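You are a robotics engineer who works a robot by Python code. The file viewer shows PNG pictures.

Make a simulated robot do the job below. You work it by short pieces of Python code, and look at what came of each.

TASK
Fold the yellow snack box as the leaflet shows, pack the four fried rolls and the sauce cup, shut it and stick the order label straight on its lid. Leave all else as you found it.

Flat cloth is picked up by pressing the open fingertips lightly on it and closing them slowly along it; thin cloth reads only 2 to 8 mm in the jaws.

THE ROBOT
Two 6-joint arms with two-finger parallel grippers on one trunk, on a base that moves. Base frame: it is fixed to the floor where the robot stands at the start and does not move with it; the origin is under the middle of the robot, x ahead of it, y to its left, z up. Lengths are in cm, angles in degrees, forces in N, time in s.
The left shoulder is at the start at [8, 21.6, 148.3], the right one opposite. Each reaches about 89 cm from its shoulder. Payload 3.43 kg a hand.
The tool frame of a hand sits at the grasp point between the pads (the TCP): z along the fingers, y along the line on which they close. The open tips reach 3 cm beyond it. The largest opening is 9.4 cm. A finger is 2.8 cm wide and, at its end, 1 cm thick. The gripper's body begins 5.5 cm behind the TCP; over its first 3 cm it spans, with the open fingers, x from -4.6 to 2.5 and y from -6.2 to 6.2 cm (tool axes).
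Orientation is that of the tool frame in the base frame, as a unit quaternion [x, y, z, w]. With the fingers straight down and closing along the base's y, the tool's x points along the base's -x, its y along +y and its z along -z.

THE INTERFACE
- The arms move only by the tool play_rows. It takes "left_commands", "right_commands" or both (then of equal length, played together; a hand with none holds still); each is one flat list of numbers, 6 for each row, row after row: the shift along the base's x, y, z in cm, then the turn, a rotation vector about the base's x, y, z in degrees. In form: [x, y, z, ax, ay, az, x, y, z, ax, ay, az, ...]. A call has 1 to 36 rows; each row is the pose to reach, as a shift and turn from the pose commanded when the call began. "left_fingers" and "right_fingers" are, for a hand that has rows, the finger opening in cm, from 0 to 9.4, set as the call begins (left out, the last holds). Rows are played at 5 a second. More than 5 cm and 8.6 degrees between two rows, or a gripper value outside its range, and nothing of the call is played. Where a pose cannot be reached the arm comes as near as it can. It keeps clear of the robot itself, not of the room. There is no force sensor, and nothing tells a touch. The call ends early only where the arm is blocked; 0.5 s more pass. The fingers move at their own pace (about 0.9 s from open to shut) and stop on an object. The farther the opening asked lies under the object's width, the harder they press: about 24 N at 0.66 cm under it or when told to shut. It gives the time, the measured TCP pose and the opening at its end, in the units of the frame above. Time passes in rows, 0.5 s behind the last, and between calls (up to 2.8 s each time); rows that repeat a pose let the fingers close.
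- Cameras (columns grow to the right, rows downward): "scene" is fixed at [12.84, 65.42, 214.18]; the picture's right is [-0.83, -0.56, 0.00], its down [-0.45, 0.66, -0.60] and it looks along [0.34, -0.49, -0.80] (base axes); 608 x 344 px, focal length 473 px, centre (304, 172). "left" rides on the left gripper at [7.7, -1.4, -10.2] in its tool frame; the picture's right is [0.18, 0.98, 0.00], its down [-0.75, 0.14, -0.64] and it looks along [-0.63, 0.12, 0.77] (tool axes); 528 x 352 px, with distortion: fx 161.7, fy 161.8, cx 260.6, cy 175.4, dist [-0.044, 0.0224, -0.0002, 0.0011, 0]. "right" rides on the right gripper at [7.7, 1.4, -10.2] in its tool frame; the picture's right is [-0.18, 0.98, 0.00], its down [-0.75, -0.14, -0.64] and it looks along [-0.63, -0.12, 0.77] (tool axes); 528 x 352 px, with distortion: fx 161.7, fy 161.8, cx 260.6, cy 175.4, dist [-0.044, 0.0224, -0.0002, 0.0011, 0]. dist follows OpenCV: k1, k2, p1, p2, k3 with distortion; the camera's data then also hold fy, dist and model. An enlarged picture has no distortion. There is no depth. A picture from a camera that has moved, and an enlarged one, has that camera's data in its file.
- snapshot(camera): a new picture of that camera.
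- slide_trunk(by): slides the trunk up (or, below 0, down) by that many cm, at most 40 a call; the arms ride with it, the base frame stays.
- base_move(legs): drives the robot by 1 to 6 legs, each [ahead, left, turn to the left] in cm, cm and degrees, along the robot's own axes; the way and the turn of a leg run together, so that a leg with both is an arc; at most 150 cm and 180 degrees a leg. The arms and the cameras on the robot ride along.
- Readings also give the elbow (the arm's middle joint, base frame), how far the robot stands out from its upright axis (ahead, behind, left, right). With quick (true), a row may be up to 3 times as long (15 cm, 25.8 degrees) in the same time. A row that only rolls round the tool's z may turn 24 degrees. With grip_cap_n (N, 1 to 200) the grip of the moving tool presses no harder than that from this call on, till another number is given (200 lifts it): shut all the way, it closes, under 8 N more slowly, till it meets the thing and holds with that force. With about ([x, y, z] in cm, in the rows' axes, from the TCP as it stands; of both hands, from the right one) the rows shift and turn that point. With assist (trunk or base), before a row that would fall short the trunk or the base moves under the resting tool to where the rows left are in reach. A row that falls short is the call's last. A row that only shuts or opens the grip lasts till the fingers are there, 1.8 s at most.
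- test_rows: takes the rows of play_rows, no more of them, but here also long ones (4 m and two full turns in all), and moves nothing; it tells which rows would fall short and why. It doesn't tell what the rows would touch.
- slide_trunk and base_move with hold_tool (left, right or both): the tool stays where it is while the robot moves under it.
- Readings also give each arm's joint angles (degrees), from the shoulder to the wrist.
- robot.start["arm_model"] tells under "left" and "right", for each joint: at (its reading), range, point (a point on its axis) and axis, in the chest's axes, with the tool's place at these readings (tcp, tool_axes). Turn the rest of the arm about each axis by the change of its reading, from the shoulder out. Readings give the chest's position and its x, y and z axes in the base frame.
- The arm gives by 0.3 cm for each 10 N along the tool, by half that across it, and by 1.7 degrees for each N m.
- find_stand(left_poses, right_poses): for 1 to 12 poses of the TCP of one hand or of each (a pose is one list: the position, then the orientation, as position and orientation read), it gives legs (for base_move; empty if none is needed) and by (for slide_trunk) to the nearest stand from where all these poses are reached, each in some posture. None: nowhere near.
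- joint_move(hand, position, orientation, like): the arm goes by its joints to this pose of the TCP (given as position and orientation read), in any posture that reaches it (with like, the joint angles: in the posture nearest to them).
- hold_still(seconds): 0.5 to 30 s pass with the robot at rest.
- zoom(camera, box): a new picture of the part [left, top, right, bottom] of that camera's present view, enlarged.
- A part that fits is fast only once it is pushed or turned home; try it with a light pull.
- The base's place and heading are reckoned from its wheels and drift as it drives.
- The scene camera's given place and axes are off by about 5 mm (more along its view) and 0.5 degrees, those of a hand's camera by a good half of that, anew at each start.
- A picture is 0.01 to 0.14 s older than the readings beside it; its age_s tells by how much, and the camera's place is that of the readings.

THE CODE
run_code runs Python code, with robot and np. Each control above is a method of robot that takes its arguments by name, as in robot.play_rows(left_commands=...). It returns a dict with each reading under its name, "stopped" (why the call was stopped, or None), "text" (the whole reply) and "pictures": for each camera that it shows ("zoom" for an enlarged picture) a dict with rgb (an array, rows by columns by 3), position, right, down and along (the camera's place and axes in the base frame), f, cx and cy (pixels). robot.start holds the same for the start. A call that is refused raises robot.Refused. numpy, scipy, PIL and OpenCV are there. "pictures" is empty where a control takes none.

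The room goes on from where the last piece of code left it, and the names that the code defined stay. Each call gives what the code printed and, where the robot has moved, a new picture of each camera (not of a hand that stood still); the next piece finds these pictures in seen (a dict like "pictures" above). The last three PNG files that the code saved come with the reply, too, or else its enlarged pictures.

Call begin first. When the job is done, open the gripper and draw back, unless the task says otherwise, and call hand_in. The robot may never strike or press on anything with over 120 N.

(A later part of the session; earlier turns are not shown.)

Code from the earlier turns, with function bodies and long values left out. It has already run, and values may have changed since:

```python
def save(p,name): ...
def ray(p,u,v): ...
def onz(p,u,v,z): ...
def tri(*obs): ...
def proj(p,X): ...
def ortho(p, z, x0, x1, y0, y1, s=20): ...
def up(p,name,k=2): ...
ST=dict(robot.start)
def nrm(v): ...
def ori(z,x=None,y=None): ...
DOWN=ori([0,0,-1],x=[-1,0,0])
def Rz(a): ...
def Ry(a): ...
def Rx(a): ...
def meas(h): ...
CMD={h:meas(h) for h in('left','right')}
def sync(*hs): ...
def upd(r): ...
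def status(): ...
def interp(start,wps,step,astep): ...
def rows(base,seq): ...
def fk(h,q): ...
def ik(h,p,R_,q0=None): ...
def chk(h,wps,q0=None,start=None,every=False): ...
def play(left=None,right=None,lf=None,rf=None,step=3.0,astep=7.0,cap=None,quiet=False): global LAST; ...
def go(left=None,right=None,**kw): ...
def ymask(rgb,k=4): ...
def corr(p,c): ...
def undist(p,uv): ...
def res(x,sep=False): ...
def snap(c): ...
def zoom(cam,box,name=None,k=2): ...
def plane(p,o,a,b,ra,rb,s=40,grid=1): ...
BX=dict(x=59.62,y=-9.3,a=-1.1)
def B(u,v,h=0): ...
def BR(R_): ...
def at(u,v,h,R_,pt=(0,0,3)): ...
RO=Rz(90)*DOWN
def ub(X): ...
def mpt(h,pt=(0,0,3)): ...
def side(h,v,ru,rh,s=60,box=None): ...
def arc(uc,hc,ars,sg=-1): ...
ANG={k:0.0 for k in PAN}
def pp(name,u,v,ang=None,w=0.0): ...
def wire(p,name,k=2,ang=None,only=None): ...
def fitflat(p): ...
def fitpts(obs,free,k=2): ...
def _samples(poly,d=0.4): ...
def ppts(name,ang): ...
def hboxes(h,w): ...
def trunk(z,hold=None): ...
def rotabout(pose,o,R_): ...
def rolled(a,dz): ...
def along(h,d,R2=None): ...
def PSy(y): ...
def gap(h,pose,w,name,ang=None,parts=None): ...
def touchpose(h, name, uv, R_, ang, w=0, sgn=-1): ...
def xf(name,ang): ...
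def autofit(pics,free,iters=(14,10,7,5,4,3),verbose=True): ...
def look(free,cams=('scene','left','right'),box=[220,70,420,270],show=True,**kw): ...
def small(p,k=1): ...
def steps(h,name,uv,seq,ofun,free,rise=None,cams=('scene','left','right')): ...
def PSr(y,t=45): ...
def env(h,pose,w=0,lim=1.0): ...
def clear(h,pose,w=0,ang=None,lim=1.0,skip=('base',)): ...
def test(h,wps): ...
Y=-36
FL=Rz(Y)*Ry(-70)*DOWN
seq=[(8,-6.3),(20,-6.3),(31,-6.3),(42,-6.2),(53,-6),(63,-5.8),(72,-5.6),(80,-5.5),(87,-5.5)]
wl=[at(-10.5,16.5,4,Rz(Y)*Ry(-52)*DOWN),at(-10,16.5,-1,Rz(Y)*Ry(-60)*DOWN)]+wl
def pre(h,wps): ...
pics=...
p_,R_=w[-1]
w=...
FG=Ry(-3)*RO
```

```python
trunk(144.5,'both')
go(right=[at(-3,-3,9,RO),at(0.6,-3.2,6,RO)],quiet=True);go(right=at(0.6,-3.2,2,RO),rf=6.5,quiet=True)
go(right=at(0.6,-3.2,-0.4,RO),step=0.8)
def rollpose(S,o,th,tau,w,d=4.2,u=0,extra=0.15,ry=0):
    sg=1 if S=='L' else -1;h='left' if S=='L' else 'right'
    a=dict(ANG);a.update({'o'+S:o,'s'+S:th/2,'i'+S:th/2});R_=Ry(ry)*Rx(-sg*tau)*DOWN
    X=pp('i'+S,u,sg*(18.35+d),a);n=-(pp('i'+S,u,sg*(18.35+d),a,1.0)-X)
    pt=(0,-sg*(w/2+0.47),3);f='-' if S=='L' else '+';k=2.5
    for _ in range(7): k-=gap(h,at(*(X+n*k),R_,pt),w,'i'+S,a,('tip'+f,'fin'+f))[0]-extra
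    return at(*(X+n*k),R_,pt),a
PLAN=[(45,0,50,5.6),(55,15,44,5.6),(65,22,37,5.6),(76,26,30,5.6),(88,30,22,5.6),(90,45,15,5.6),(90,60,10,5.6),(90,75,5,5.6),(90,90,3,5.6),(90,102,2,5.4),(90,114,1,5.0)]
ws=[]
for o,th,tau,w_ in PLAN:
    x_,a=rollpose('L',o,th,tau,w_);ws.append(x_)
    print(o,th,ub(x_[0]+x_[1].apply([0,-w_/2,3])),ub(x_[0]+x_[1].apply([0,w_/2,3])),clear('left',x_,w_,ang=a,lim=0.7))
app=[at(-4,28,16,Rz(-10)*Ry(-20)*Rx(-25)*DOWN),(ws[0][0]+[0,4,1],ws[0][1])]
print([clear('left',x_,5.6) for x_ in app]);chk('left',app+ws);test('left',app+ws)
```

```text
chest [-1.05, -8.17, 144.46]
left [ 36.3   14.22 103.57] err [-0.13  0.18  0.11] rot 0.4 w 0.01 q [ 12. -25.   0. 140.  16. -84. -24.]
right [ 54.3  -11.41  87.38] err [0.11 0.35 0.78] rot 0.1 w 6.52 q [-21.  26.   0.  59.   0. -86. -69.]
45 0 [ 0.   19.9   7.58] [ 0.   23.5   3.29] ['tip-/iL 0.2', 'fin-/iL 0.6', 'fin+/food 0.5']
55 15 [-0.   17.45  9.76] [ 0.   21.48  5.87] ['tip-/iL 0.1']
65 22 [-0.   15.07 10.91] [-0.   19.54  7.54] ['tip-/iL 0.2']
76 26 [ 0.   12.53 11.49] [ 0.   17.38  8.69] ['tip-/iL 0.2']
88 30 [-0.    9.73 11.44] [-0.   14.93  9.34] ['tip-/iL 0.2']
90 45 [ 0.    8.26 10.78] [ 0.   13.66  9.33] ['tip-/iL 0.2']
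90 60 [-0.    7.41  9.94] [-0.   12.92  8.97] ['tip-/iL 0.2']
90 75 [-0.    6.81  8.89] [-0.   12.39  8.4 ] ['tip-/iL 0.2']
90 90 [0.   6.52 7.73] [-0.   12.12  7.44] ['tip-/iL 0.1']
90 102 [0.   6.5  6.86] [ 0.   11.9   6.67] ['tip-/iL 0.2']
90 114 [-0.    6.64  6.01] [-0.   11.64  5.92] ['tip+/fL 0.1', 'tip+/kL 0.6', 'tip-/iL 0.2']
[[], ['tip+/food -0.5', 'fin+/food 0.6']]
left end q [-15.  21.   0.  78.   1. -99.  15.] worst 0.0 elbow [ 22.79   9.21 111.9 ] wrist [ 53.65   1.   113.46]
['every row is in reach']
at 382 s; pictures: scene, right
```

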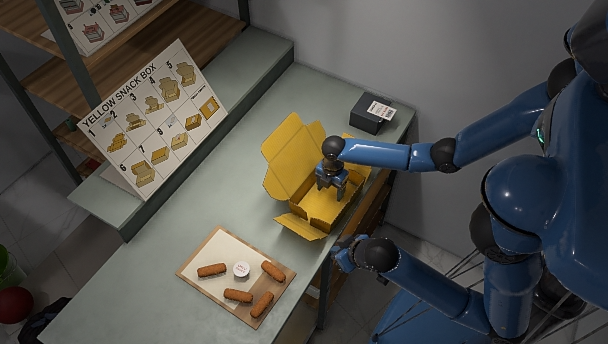

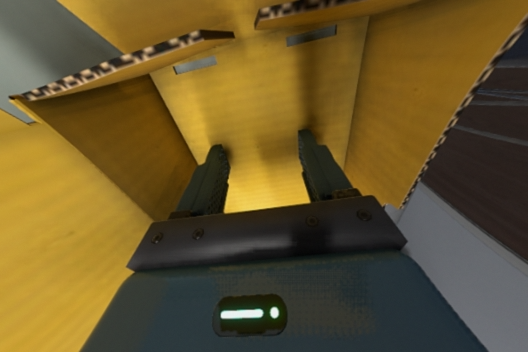

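```python
PLAN=[(45,0,50,0),(55,15,44,0),(62,20,39,1.8),(68,23,35,3.7),(76,26,30,5.6),(88,30,22,5.6),(90,45,15,5.6),(90,60,10,5.6)]
x0,_=rollpose('L',45,0,50,0)
app=[at(-4,28,16,Rz(-10)*Ry(-20)*Rx(-25)*DOWN),(x0[0]+[0,3.5,1.5],x0[1])]
print([clear('left',x_,0) for x_ in app+[x0]])
go(left=app,quiet=True)
def roll(S,plan,d=4.2,free=None,box=[250,130,400,280],**kw):
    h='left' if S=='L' else 'right';ims=[]
    for o,th,tau,w_ in plan:
        x_,a=rollpose(S,o,th,tau,w_,d=d,**kw);b0=dict(BX)
        go(**{h:x_,('lf' if S=='L' else 'rf'):w_},step=0.6,astep=3,quiet=True);ANG.update(a)
        print(o,th,meas(h)[0]-CMD[h][0],ST[h+'_grip_width'],end=' ')
        pics=look(free or ['x','y','a','o'+S,'s'+S,'i'+S,'F','K','lid'],show=False,box=box,iters=(10,7,5,4,3));ims.append(small(pics[1 if S=='L' else 2]))
        if np.hypot(BX['x']-b0['x'],BX['y']-b0['y'])>0.5 or abs(BX['a']-b0['a'])>1.7: print('blank moved');break
    wire(pics[0],'a.png');wire(pics[1 if S=='L' else 2],'b.png');return pics
roll('L',PLAN);
```

```text
[[], [], ['tip-/iL 0.6', 'fin-/iL 0.8']]
45 0 [-0.23  0.19  0.1 ] 0.01 {'x': 53.54, 'y': -8.42, 'a': -0.2, 'oL': 50.97, 'sL': -4.69, 'iL': -2.76, 'F': 86.65, 'K': 80.43, 'lid': -22.13} med 0.52 [413, 381, 133]
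55 15 [-0.27  0.19 -0.02] 0.01 {'x': 53.53, 'y': -8.43, 'a': -0.29, 'oL': 59.83, 'sL': -7.97, 'iL': 13.83, 'F': 86.21, 'K': 78.95, 'lid': -20.57} med 0.51 [375, 332, 134]
62 20 [-0.11  0.11  0.09] 1.79 {'x': 53.51, 'y': -8.43, 'a': -0.11, 'oL': 65.41, 'sL': 3.72, 'iL': 4.87, 'F': 86.93, 'K': 78.74, 'lid': -20.19} med 0.69 [339, 313, 135]
68 23 [-0.2   0.3   0.12] 3.67 {'x': 53.52, 'y': -8.41, 'a': -0.17, 'oL': 73.36, 'sL': -2.7, 'iL': 9.38, 'F': 86.75, 'K': 78.66, 'lid': -20.32} med 0.72 [289, 301, 128]
76 26 [-0.12  0.11  0.15] 5.55 {'x': 53.5, 'y': -8.43, 'a': -0.07, 'oL': 82.18, 'sL': 7.64, 'iL': -2.03, 'F': 87.02, 'K': 78.48, 'lid': -19.74} med 0.72 [238, 310, 133]
88 30 [-0.09  0.16  0.12] 5.53 {'x': 53.5, 'y': -8.4, 'a': -0.13, 'oL': 89.22, 'sL': 14.35, 'iL': 10.33, 'F': 87.19, 'K': 77.71, 'lid': -19.24} med 0.73 [177, 294, 129]
90 45 [-0.13  0.15  0.12] 5.49 {'x': 53.44, 'y': -8.42, 'a': 0.01, 'oL': 91.36, 'sL': 17.23, 'iL': 21.11, 'F': 86.64, 'K': 77.43, 'lid': -19.6} med 0.50 [185, 278, 132]
90 60 [0.02 0.11 0.23] 5.54 {'x': 53.5, 'y': -8.4, 'a': -0.23, 'oL': 90.97, 'sL': 26.7, 'iL': 33.41, 'F': 86.59, 'K': 78.19, 'lid': -20.2} med 0.51 [237, 292, 132]
at 395 s; pictures: scene, left, t.png, a.png, b.png
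```

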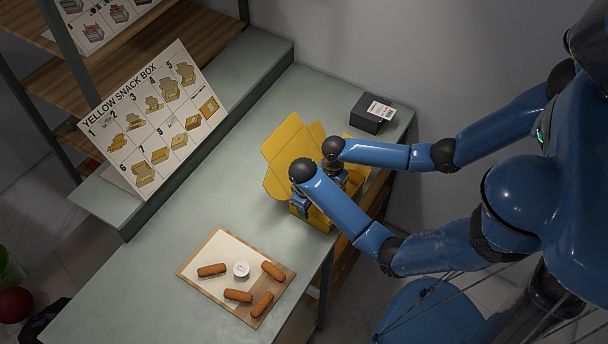

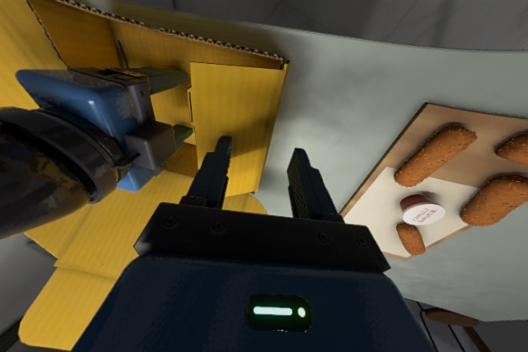

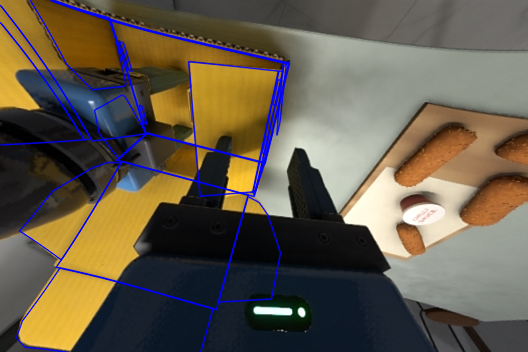

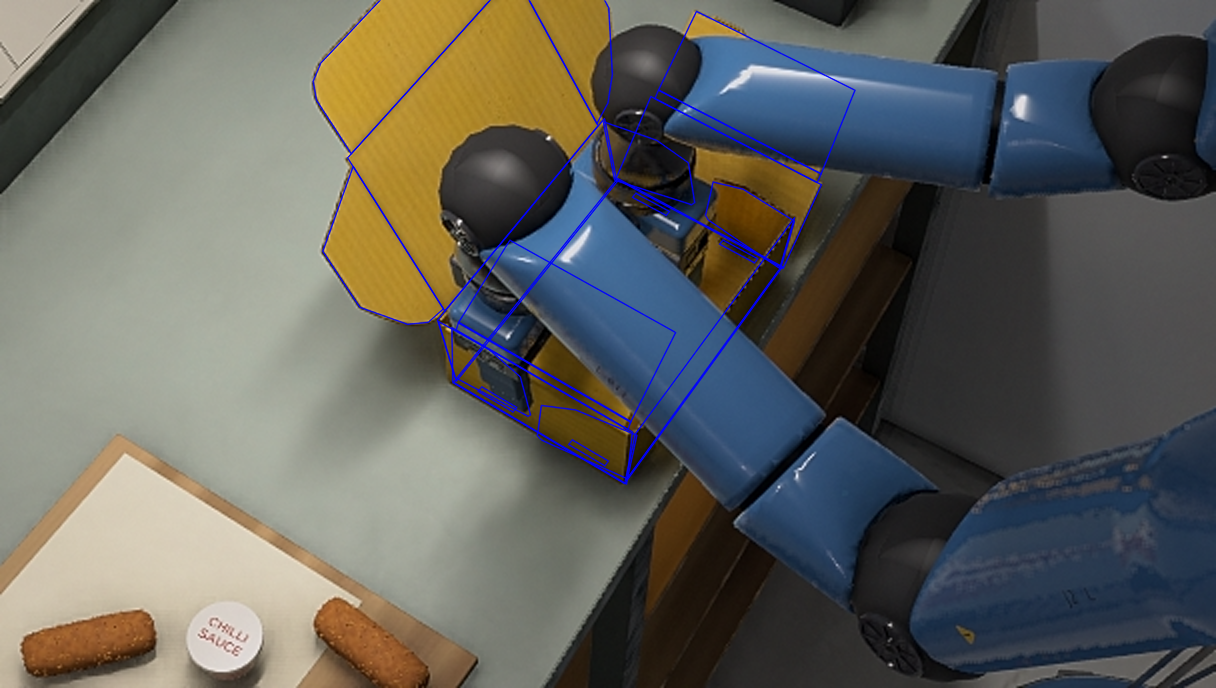

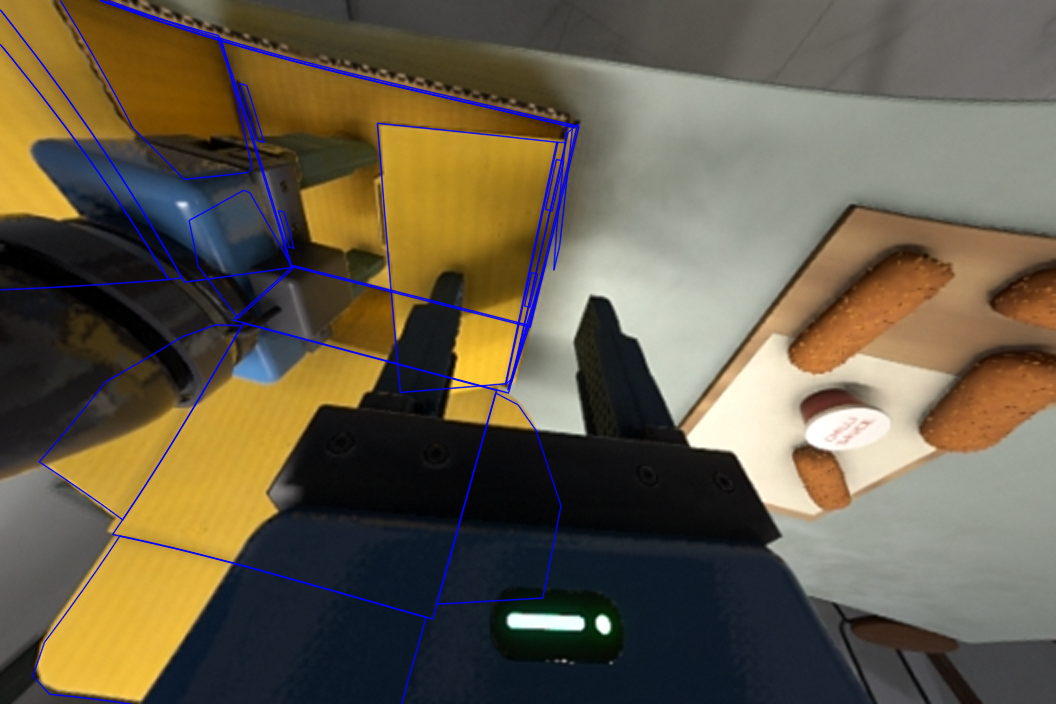

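```python
ANG.update(fL=90,kL=90)
pics=roll('L',[(90,75,5,5.6),(90,90,3,5.6),(90,103,2,5.25),(90,116,1,4.8)])
zoom('left',[150,30,340,220],'c.png');
```

```text
90 75 [-0.09  0.06  0.29] 5.53 {'x': 53.52, 'y': -8.34, 'a': -0.54, 'oL': 91.47, 'sL': 56.37, 'iL': 7.3, 'F': 86.81, 'K': 79.78, 'lid': -22.49} med 0.52 [243, 226, 124]
90 90 [-0.03  0.07  0.1 ] 5.58 {'x': 53.54, 'y': -8.31, 'a': -0.77, 'oL': 87.19, 'sL': 41.15, 'iL': 49.11, 'F': 87.1, 'K': 80.62, 'lid': -23.43} med 0.45 [234, 173, 118]
90 103 [-0.06  0.31  0.19] 5.32 {'x': 53.5, 'y': -8.36, 'a': -0.49, 'oL': 86.42, 'sL': 43.84, 'iL': 43.53, 'F': 87.0, 'K': 80.65, 'lid': -22.91} med 0.47 [231, 176, 128]
90 116 [-0.15  0.18  0.25] 4.8 {'x': 53.57, 'y': -8.31, 'a': -0.8, 'oL': 88.73, 'sL': 86.68, 'iL': 20.87, 'F': 86.75, 'K': 82.62, 'lid': -23.93} med 0.47 [261, 181, 116]
at 398 s; pictures: scene, left, a.png, b.png, c.png
```

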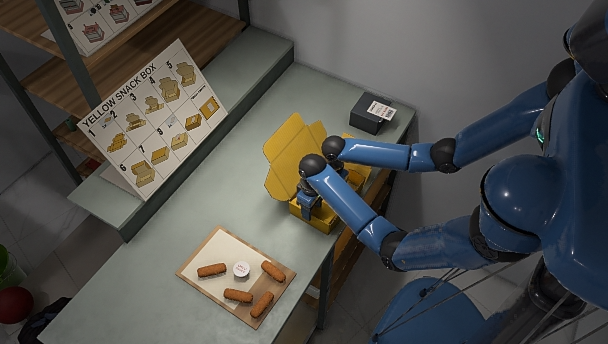

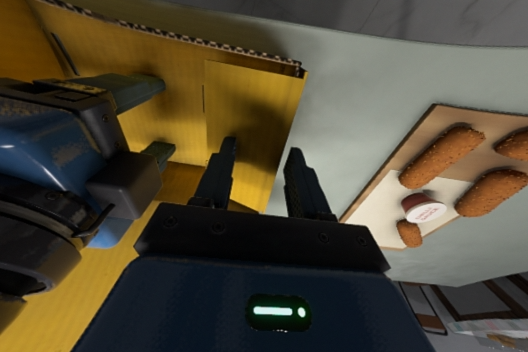

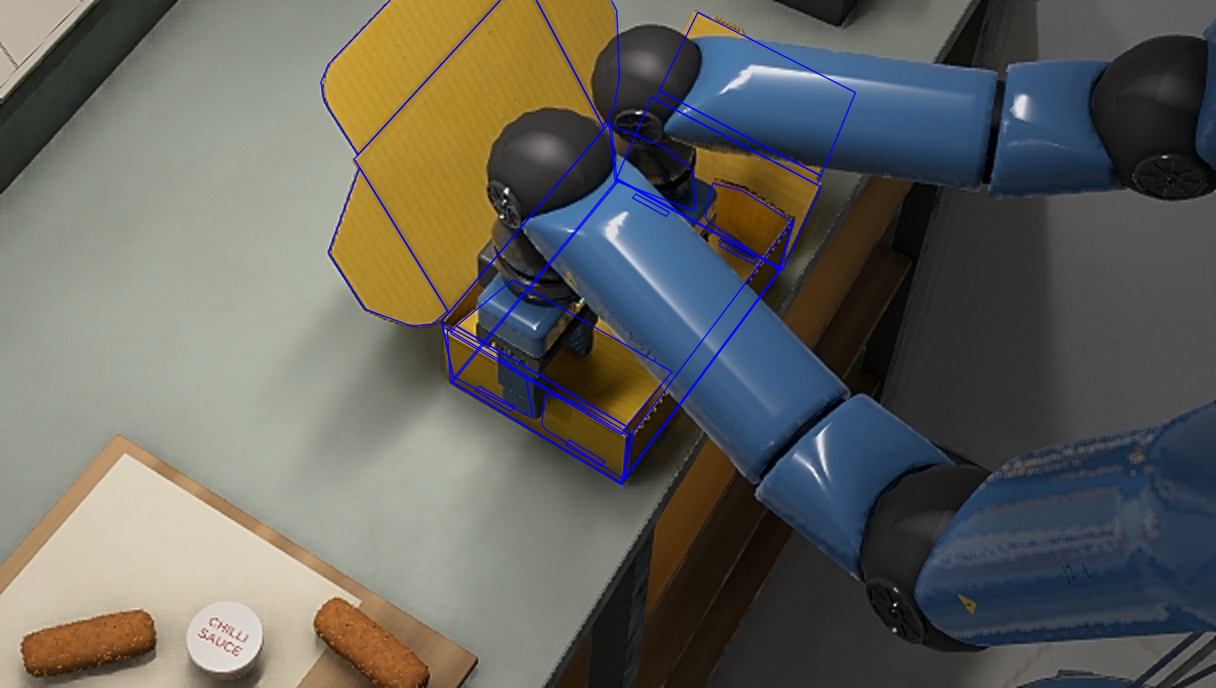

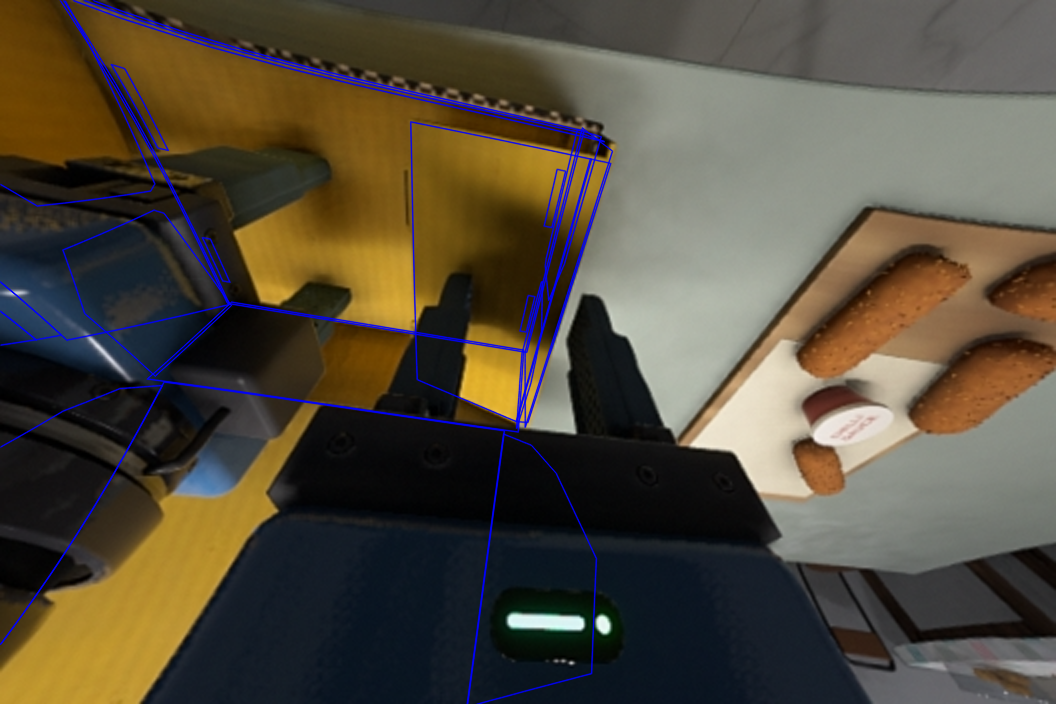

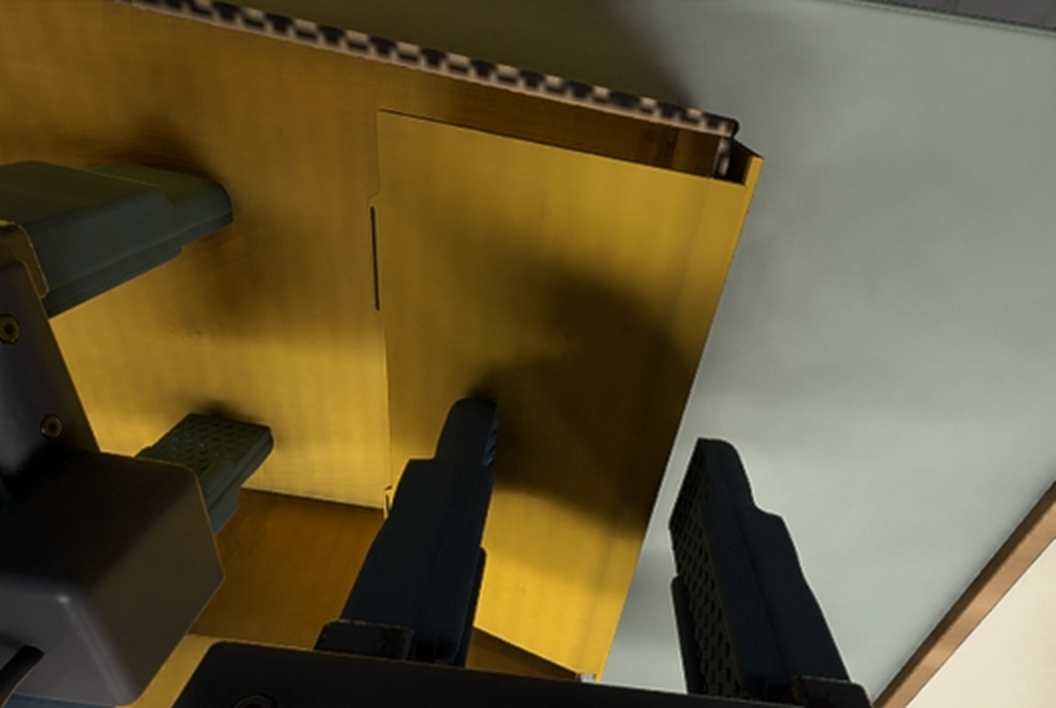

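```python
def wfor(S,th,d,vout=11.2):
    sg=1 if S=='L' else -1
    x_,a=rollpose(S,90,th,0,4,d=d);v=sg*ub(x_[0]+x_[1].apply([0,-sg*2,3]))[1];return round(vout-v,2)
for th,d in[(128,4.3),(140,4.4),(151,4.5),(161,4.6),(169,4.7)]:
    w_=wfor('L',th,d);print('w',w_,end=' ')
    pics=roll('L',[(90,th,0,w_)],d=d,free=['x','y','a','oL','iL','F','K','lid'])
zoom('left',[170,30,360,220],'c.png');
```

```text
w 4.32 90 128 [-0.17  0.16  0.09] 4.27 {'x': 53.51, 'y': -8.4, 'a': -0.35, 'oL': 87.51, 'iL': 57.13, 'F': 86.86, 'K': 83.69, 'lid': -23.82} med 0.45 [266, 187, 124]
w 3.92 90 140 [-0.14  0.02  0.07] 3.91 {'x': 53.52, 'y': -8.37, 'a': -0.41, 'oL': 88.46, 'iL': 64.07, 'F': 86.63, 'K': 83.25, 'lid': -22.44} med 0.45 [265, 165, 129]
w 3.39 90 151 [-0.09  0.15  0.04] 3.46 {'x': 53.56, 'y': -8.33, 'a': -0.64, 'oL': 88.67, 'iL': 72.1, 'F': 86.56, 'K': 83.95, 'lid': -23.18} med 0.49 [269, 184, 123]
w 2.82 90 161 [-0.16 -0.01  0.21] 2.83 {'x': 53.54, 'y': -8.39, 'a': -0.51, 'oL': 88.38, 'iL': 78.53, 'F': 86.75, 'K': 87.33, 'lid': -28.75} med 0.55 [249, 187, 129]
w 2.24 90 169 [-0.16 -0.2   0.39] 2.46 {'x': 53.56, 'y': -8.27, 'a': -0.76, 'oL': 89.8, 'iL': 83.02, 'F': 86.41, 'K': 88.11, 'lid': -29.65} med 0.50 [242, 176, 139]
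at 403 s; pictures: scene, left, a.png, b.png, c.png
```

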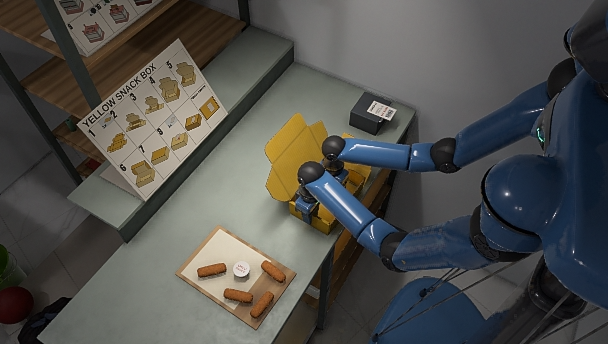

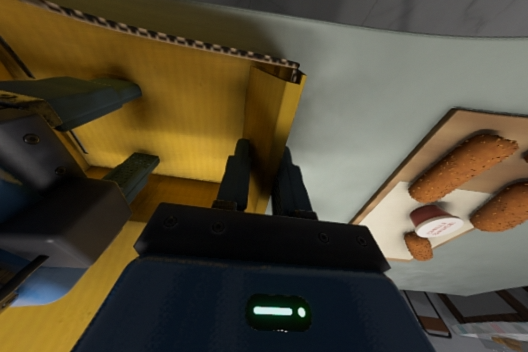

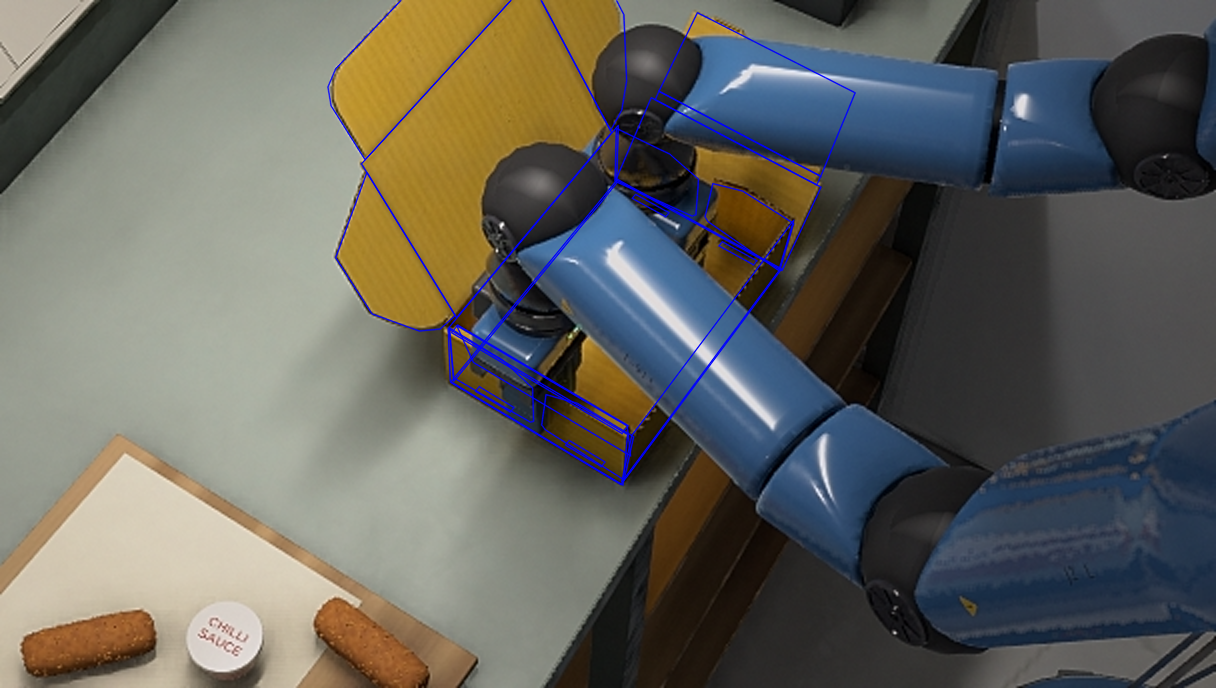

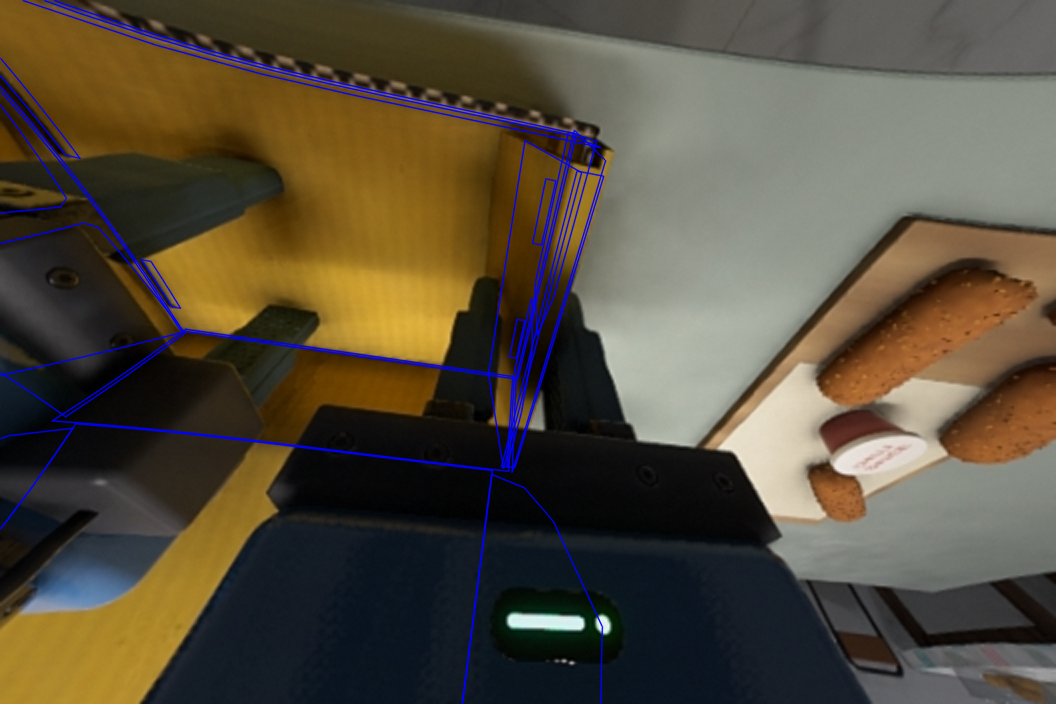

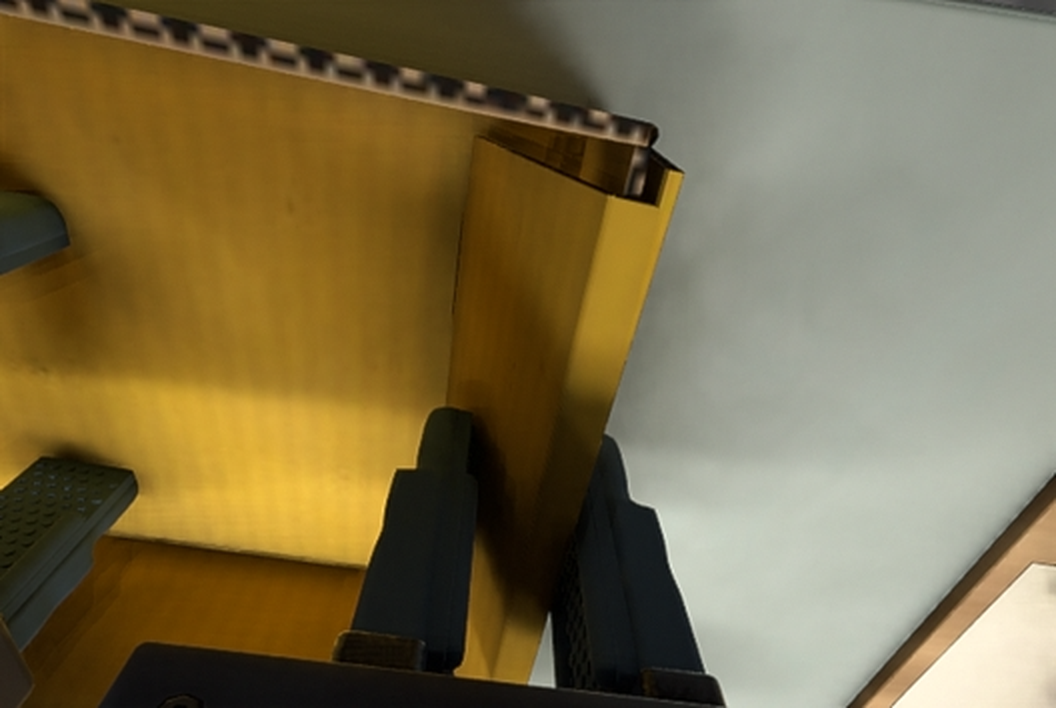

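```python
print(mpt('left'))
go(left=at(0,10.3,2.55,DOWN),lf=1.6,step=0.3);zoom('left',[200,40,330,170],'a.png')
go(left=at(0,10.42,2.55,DOWN),lf=0,step=0.3);robot.hold_still(seconds=0.7);zoom('left',[200,40,330,170],'b.png')
ANG.update(oL=90,sL=90,iL=90);pics=look(['x','y','a','F','K','lid'],show=False,box=[250,130,400,280]);wire(pics[1],'c.png')
```

```text
[-0.19  9.71  2.97]
left [53.51  1.69 90.12] err [-0.18 -0.34  0.57] rot 1.7 w 2.05 q [-13.  20.   0.  74.   2. -94.  13.]
right [ 54.28 -11.38  87.38] err [0.09 0.38 0.78] rot 0.1 w 6.45 q [-21.  27.   0.  59.   0. -86. -69.]
left [53.54  1.74 90.12] err [-0.16 -0.41  0.57] rot 1.8 w 2.07 q [-13.  20.   0.  74.   2. -94.  12.]
right [ 54.25 -11.37  87.39] err [0.06 0.39 0.79] rot 0.4 w 6.44 q [-21.  27.   0.  59.   0. -86. -69.]
{'x': 53.51, 'y': -8.17, 'a': -0.91, 'F': 86.16, 'K': 87.38, 'lid': -28.78} med 0.70 [237, 168, 129]
at 405 s; pictures: scene, left, a.png, b.png, c.png
```

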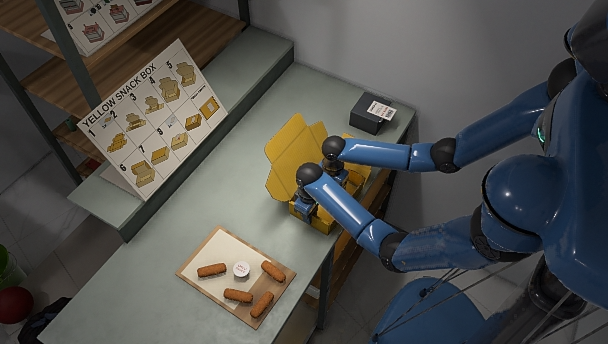

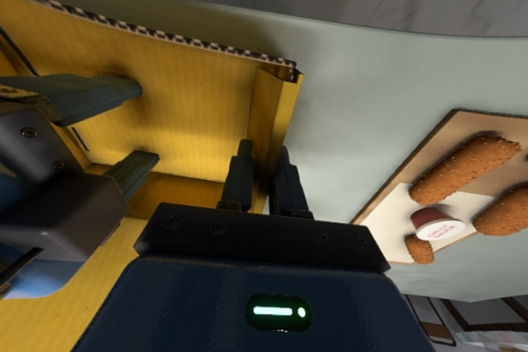

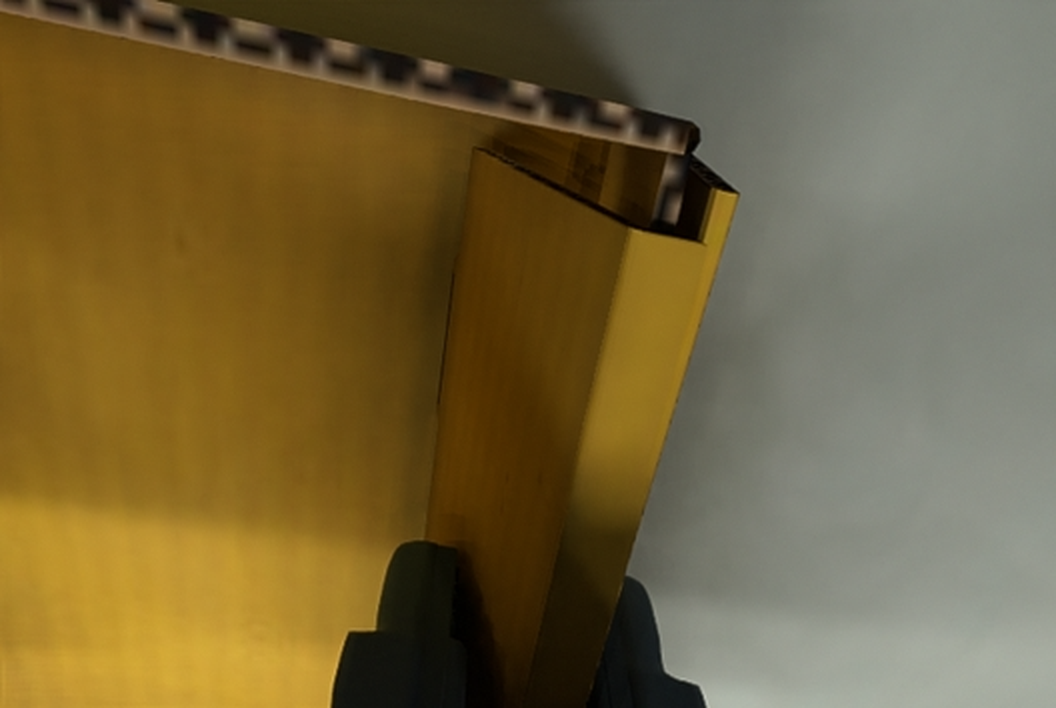

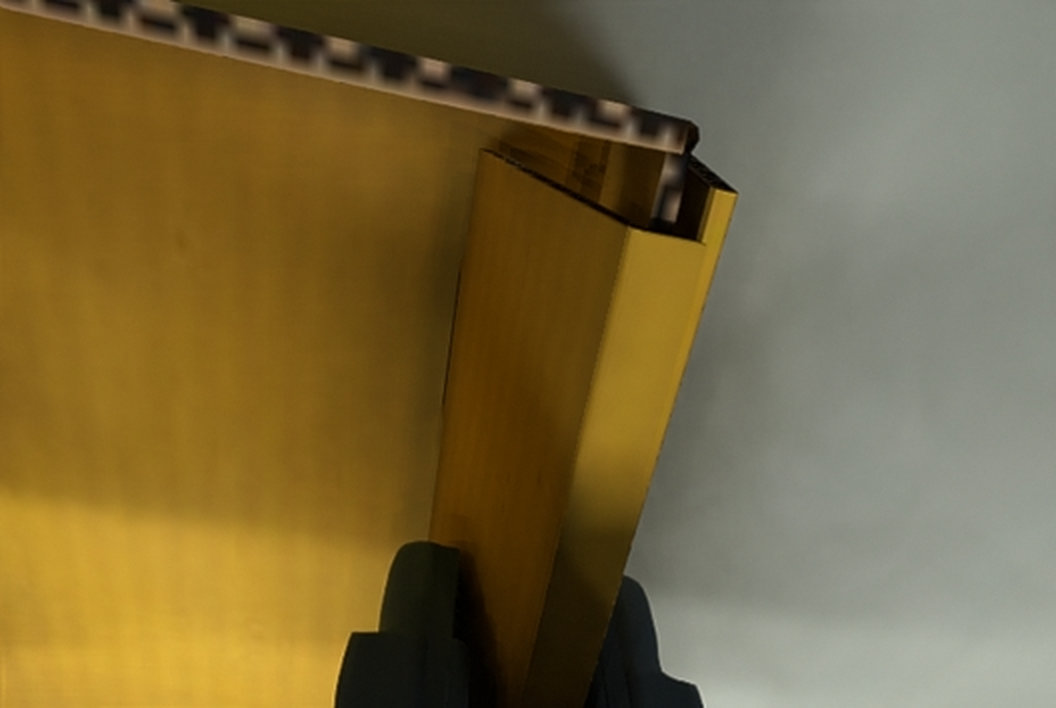

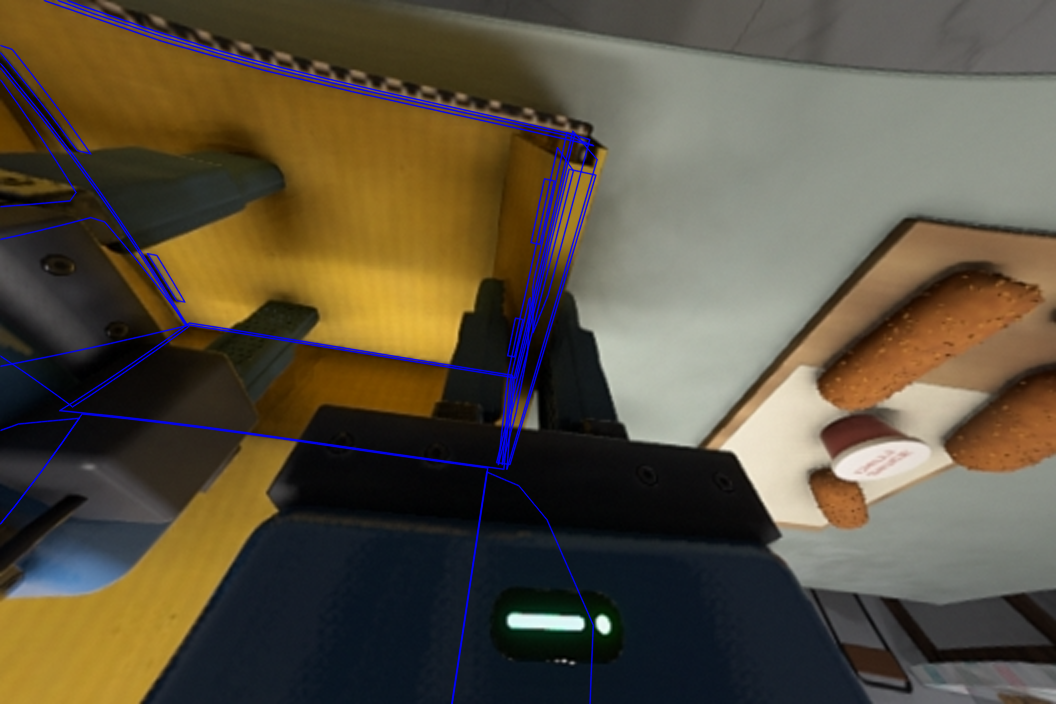

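```python
go(left=at(0,9.75,3.0,DOWN),lf=3.1,step=0.4)
go(left=at(0,9.65,1.1,DOWN),step=0.4);print(mpt('left'))
zoom('left',[200,40,330,170],'a.png')
go(left=[at(0,9.9,1.5,DOWN)],lf=2.4,step=0.2);print(mpt('left'))
go(left=[at(0,10.1,1.8,DOWN),at(0,10.35,2.1,DOWN)],lf=0,step=0.15);print(mpt('left'))
zoom('left',[200,40,330,170],'b.png');
```

```text
left [53.49  1.83 90.09] err [-0.17  0.25  0.09] rot 0.6 w 3.12 q [-14.  20.   0.  74.   0. -94.  13.]
right [ 54.17 -11.4   87.36] err [-0.02  0.36  0.76] rot 0.2 w 6.44 q [-21.  26.   0.  60.   0. -86. -68.]
left [53.59  1.52 88.43] err [-0.07  0.04  0.33] rot 0.6 w 3.15 q [-14.  21.   0.  71.   0. -91.  13.]
right [ 54.17 -11.4   87.36] err [-0.02  0.36  0.76] rot 0.2 w 6.44 q [-21.  26.   0.  60.   0. -86. -69.]
[-0.07  9.66  1.43]
left [53.64  1.69 88.54] err [-0.03 -0.04  0.04] rot 1.0 w 2.48 q [-14.  20.   0.  71.   1. -91.  13.]
right [ 54.21 -11.41  87.36] err [0.02 0.35 0.76] rot 0.2 w 6.56 q [-21.  26.   0.  60.   0. -86. -69.]
[-0.02  9.8   1.54]
left [53.57  2.12 88.91] err [-0.1  -0.06 -0.19] rot 0.4 w 1.35 q [-13.  20.   0.  72.   0. -92.  13.]
right [ 54.34 -11.41  87.36] err [0.15 0.35 0.76] rot 0.6 w 6.55 q [-21.  26.   0.  60.   0. -86. -69.]
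[-0.1  10.28  1.91]
at 409 s; pictures: scene, left, a.png, b.png
```

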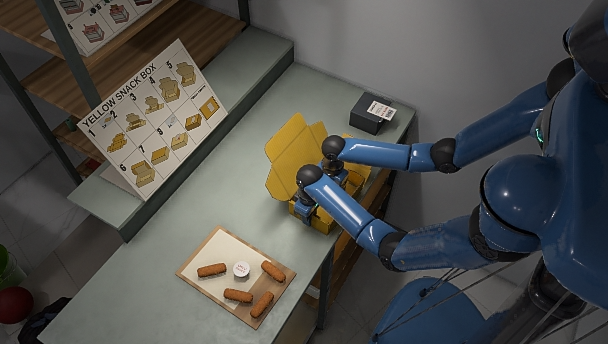

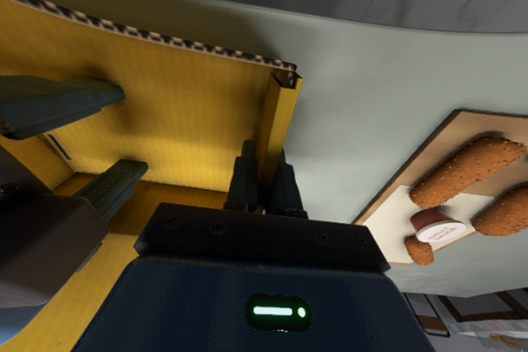

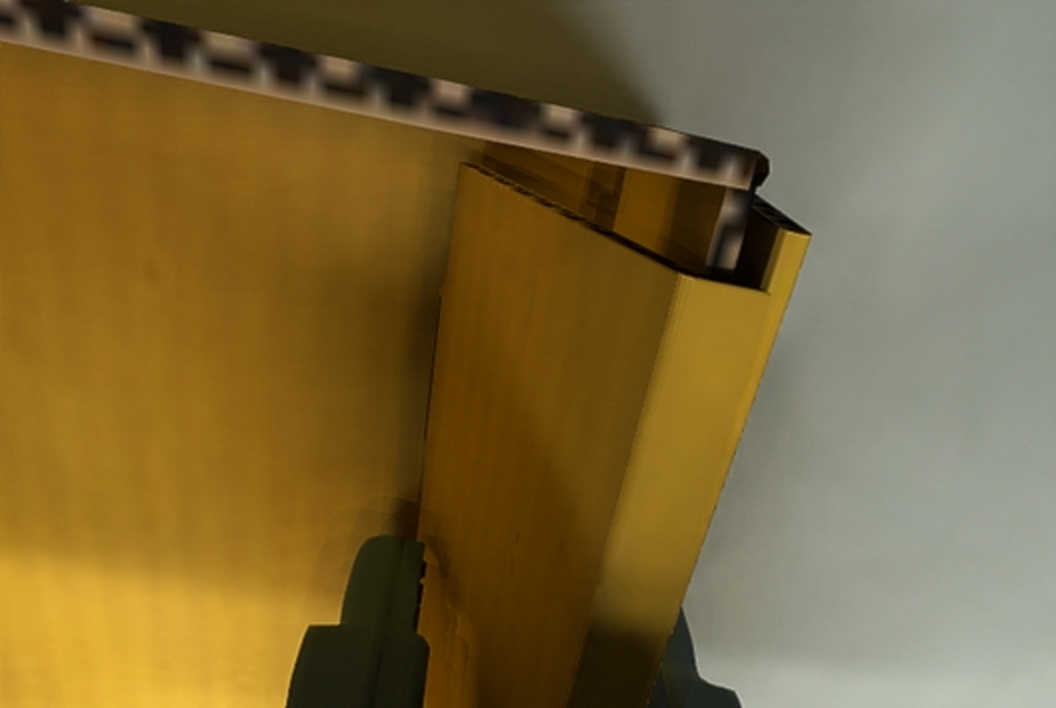

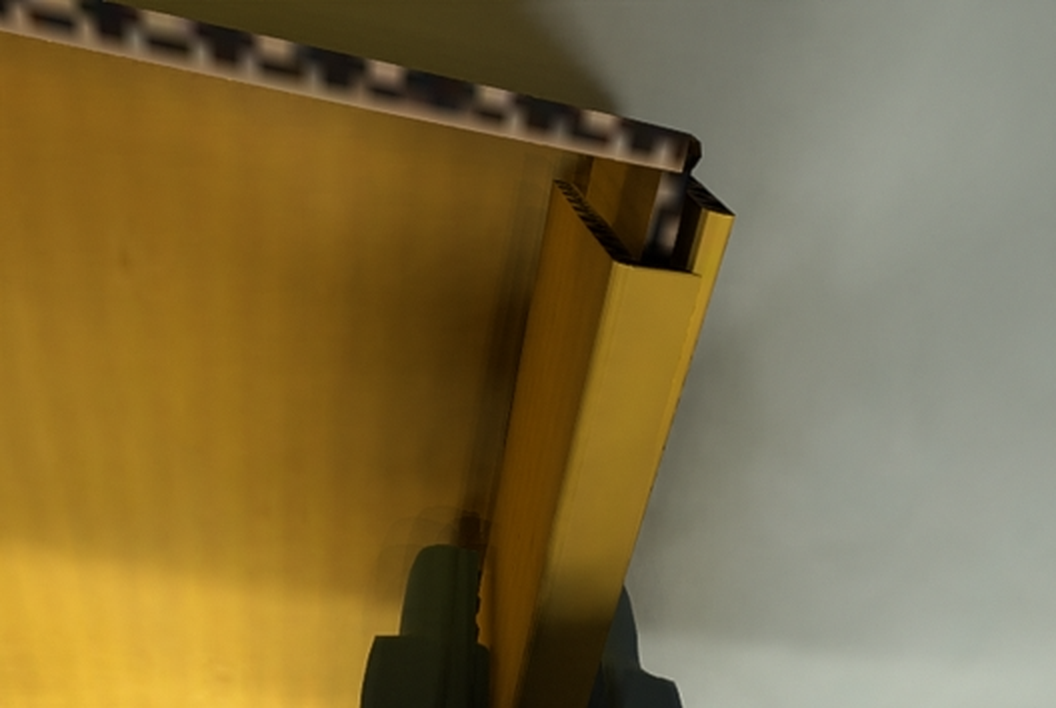

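```python
go(left=at(0,10.3,1.6,DOWN),step=0.2,quiet=True)
go(left=at(0,9.9,1.6,DOWN),lf=3.6);robot.hold_still(seconds=0.5)
zoom('left',[200,40,330,170],'a.png')
pics=look(['x','y','a','F','K','lid'],show=False,box=[250,130,400,280]);wire(pics[1],'b.png');up(pics[0],'c.png')
```

```text
left [53.57  1.94 88.81] err [-0.1   0.21  0.21] rot 0.2 w 3.66 q [-14.  20.   0.  72.  -0. -92.  13.]
right [ 54.27 -11.38  87.28] err [0.08 0.38 0.68] rot 0.3 w 6.55 q [-21.  26.   0.  60.   0. -86. -69.]
{'x': 53.62, 'y': -8.18, 'a': -1.39, 'F': 86.23, 'K': 88.14, 'lid': -30.05} med 0.76 [250, 194, 136]
at 411 s; pictures: scene, left, a.png, b.png, c.png
```

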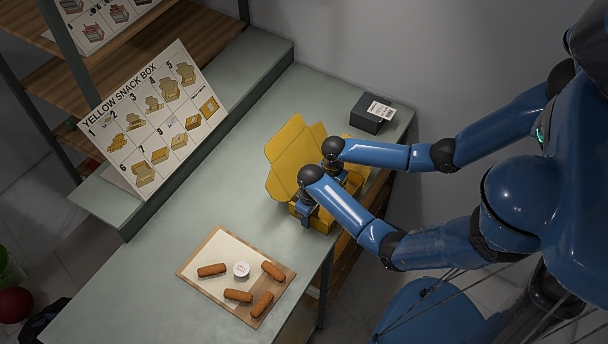

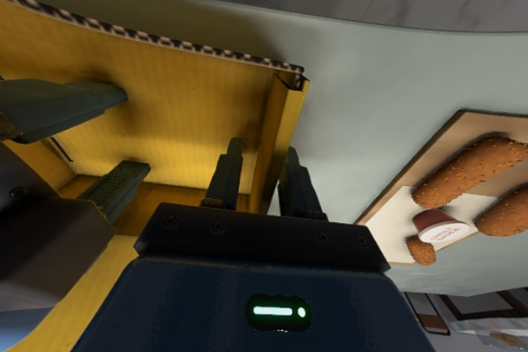

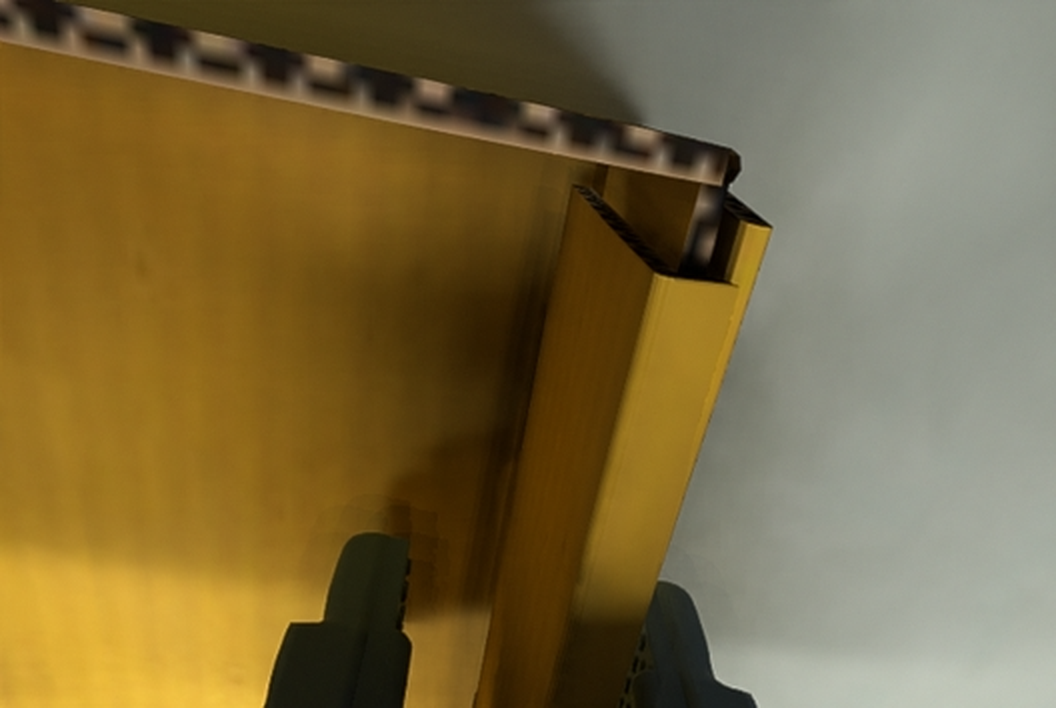

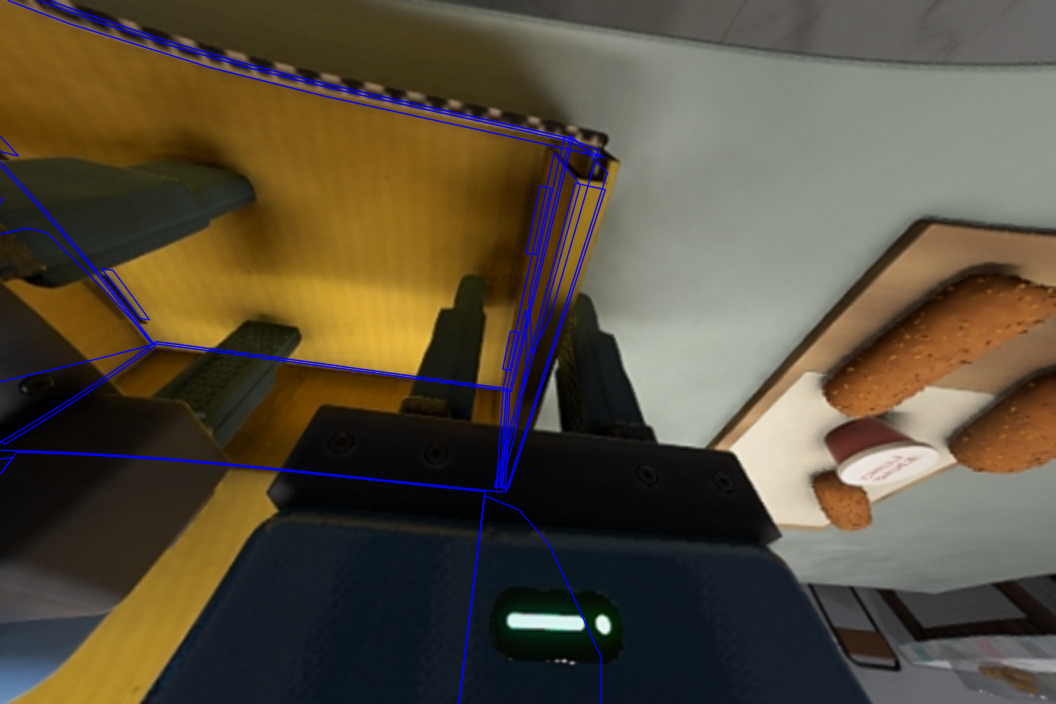

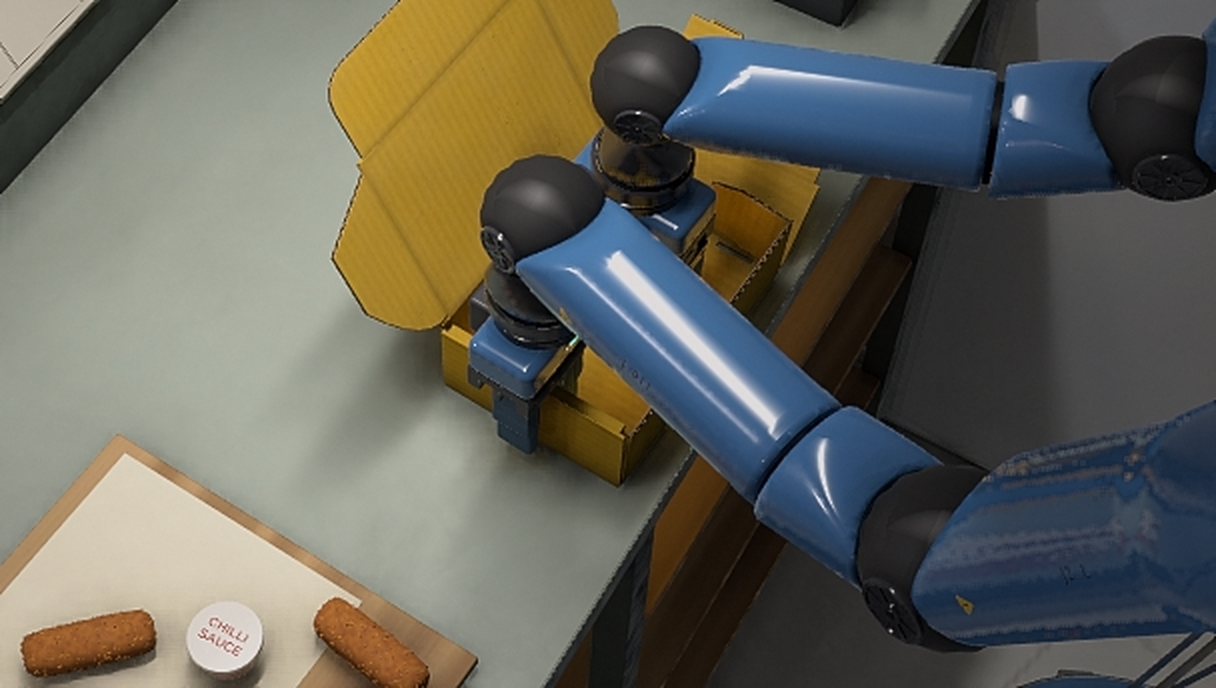

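```python
BX.update(x=53.58,y=-8.12,a=-1.0)
R10=Rx(9)*DOWN;IP=(0,-1.8,3)
go(left=at(0,8.8,1.0,R10,IP),step=0.6,astep=3,quiet=True)
for v in(9.3,9.6,9.85,10.1):
    go(left=at(0,v,1.0,R10,IP),quiet=True);print(v,mpt('left',IP),meas('right')[0]-CMD['right'][0])
zoom('left',[200,40,330,170],'a.png')
go(left=[at(0,8.8,1.2,R10,IP),at(0,10.2,2,DOWN),at(0,10.2,9,DOWN)],step=1.5,quiet=True)
go(left=at(-2,3,9.5,Rx(20)*Ry(-8)*DOWN)) if False else None
go(right=[at(0.6,-3.2,3,RO),at(0,-3.2,9,Ry(-8)*RO)],left=at(-3,20,13,Ry(-20)*DOWN),quiet=True)
up(snap('right'),'b.png');zoom('scene',[270,150,370,250],'c.png');
```

```text
9.3 [-0.09  9.38  1.08] [0.08 0.38 0.68]
9.6 [-0.01  9.69  1.15] [0.08 0.38 0.68]
9.85 [-0.01  9.87  0.91] [0.08 0.38 0.68]
10.1 [-0.11 10.09  1.18] [0.08 0.38 0.68]
at 418 s; pictures: scene, right, left, a.png, b.png, c.png
```

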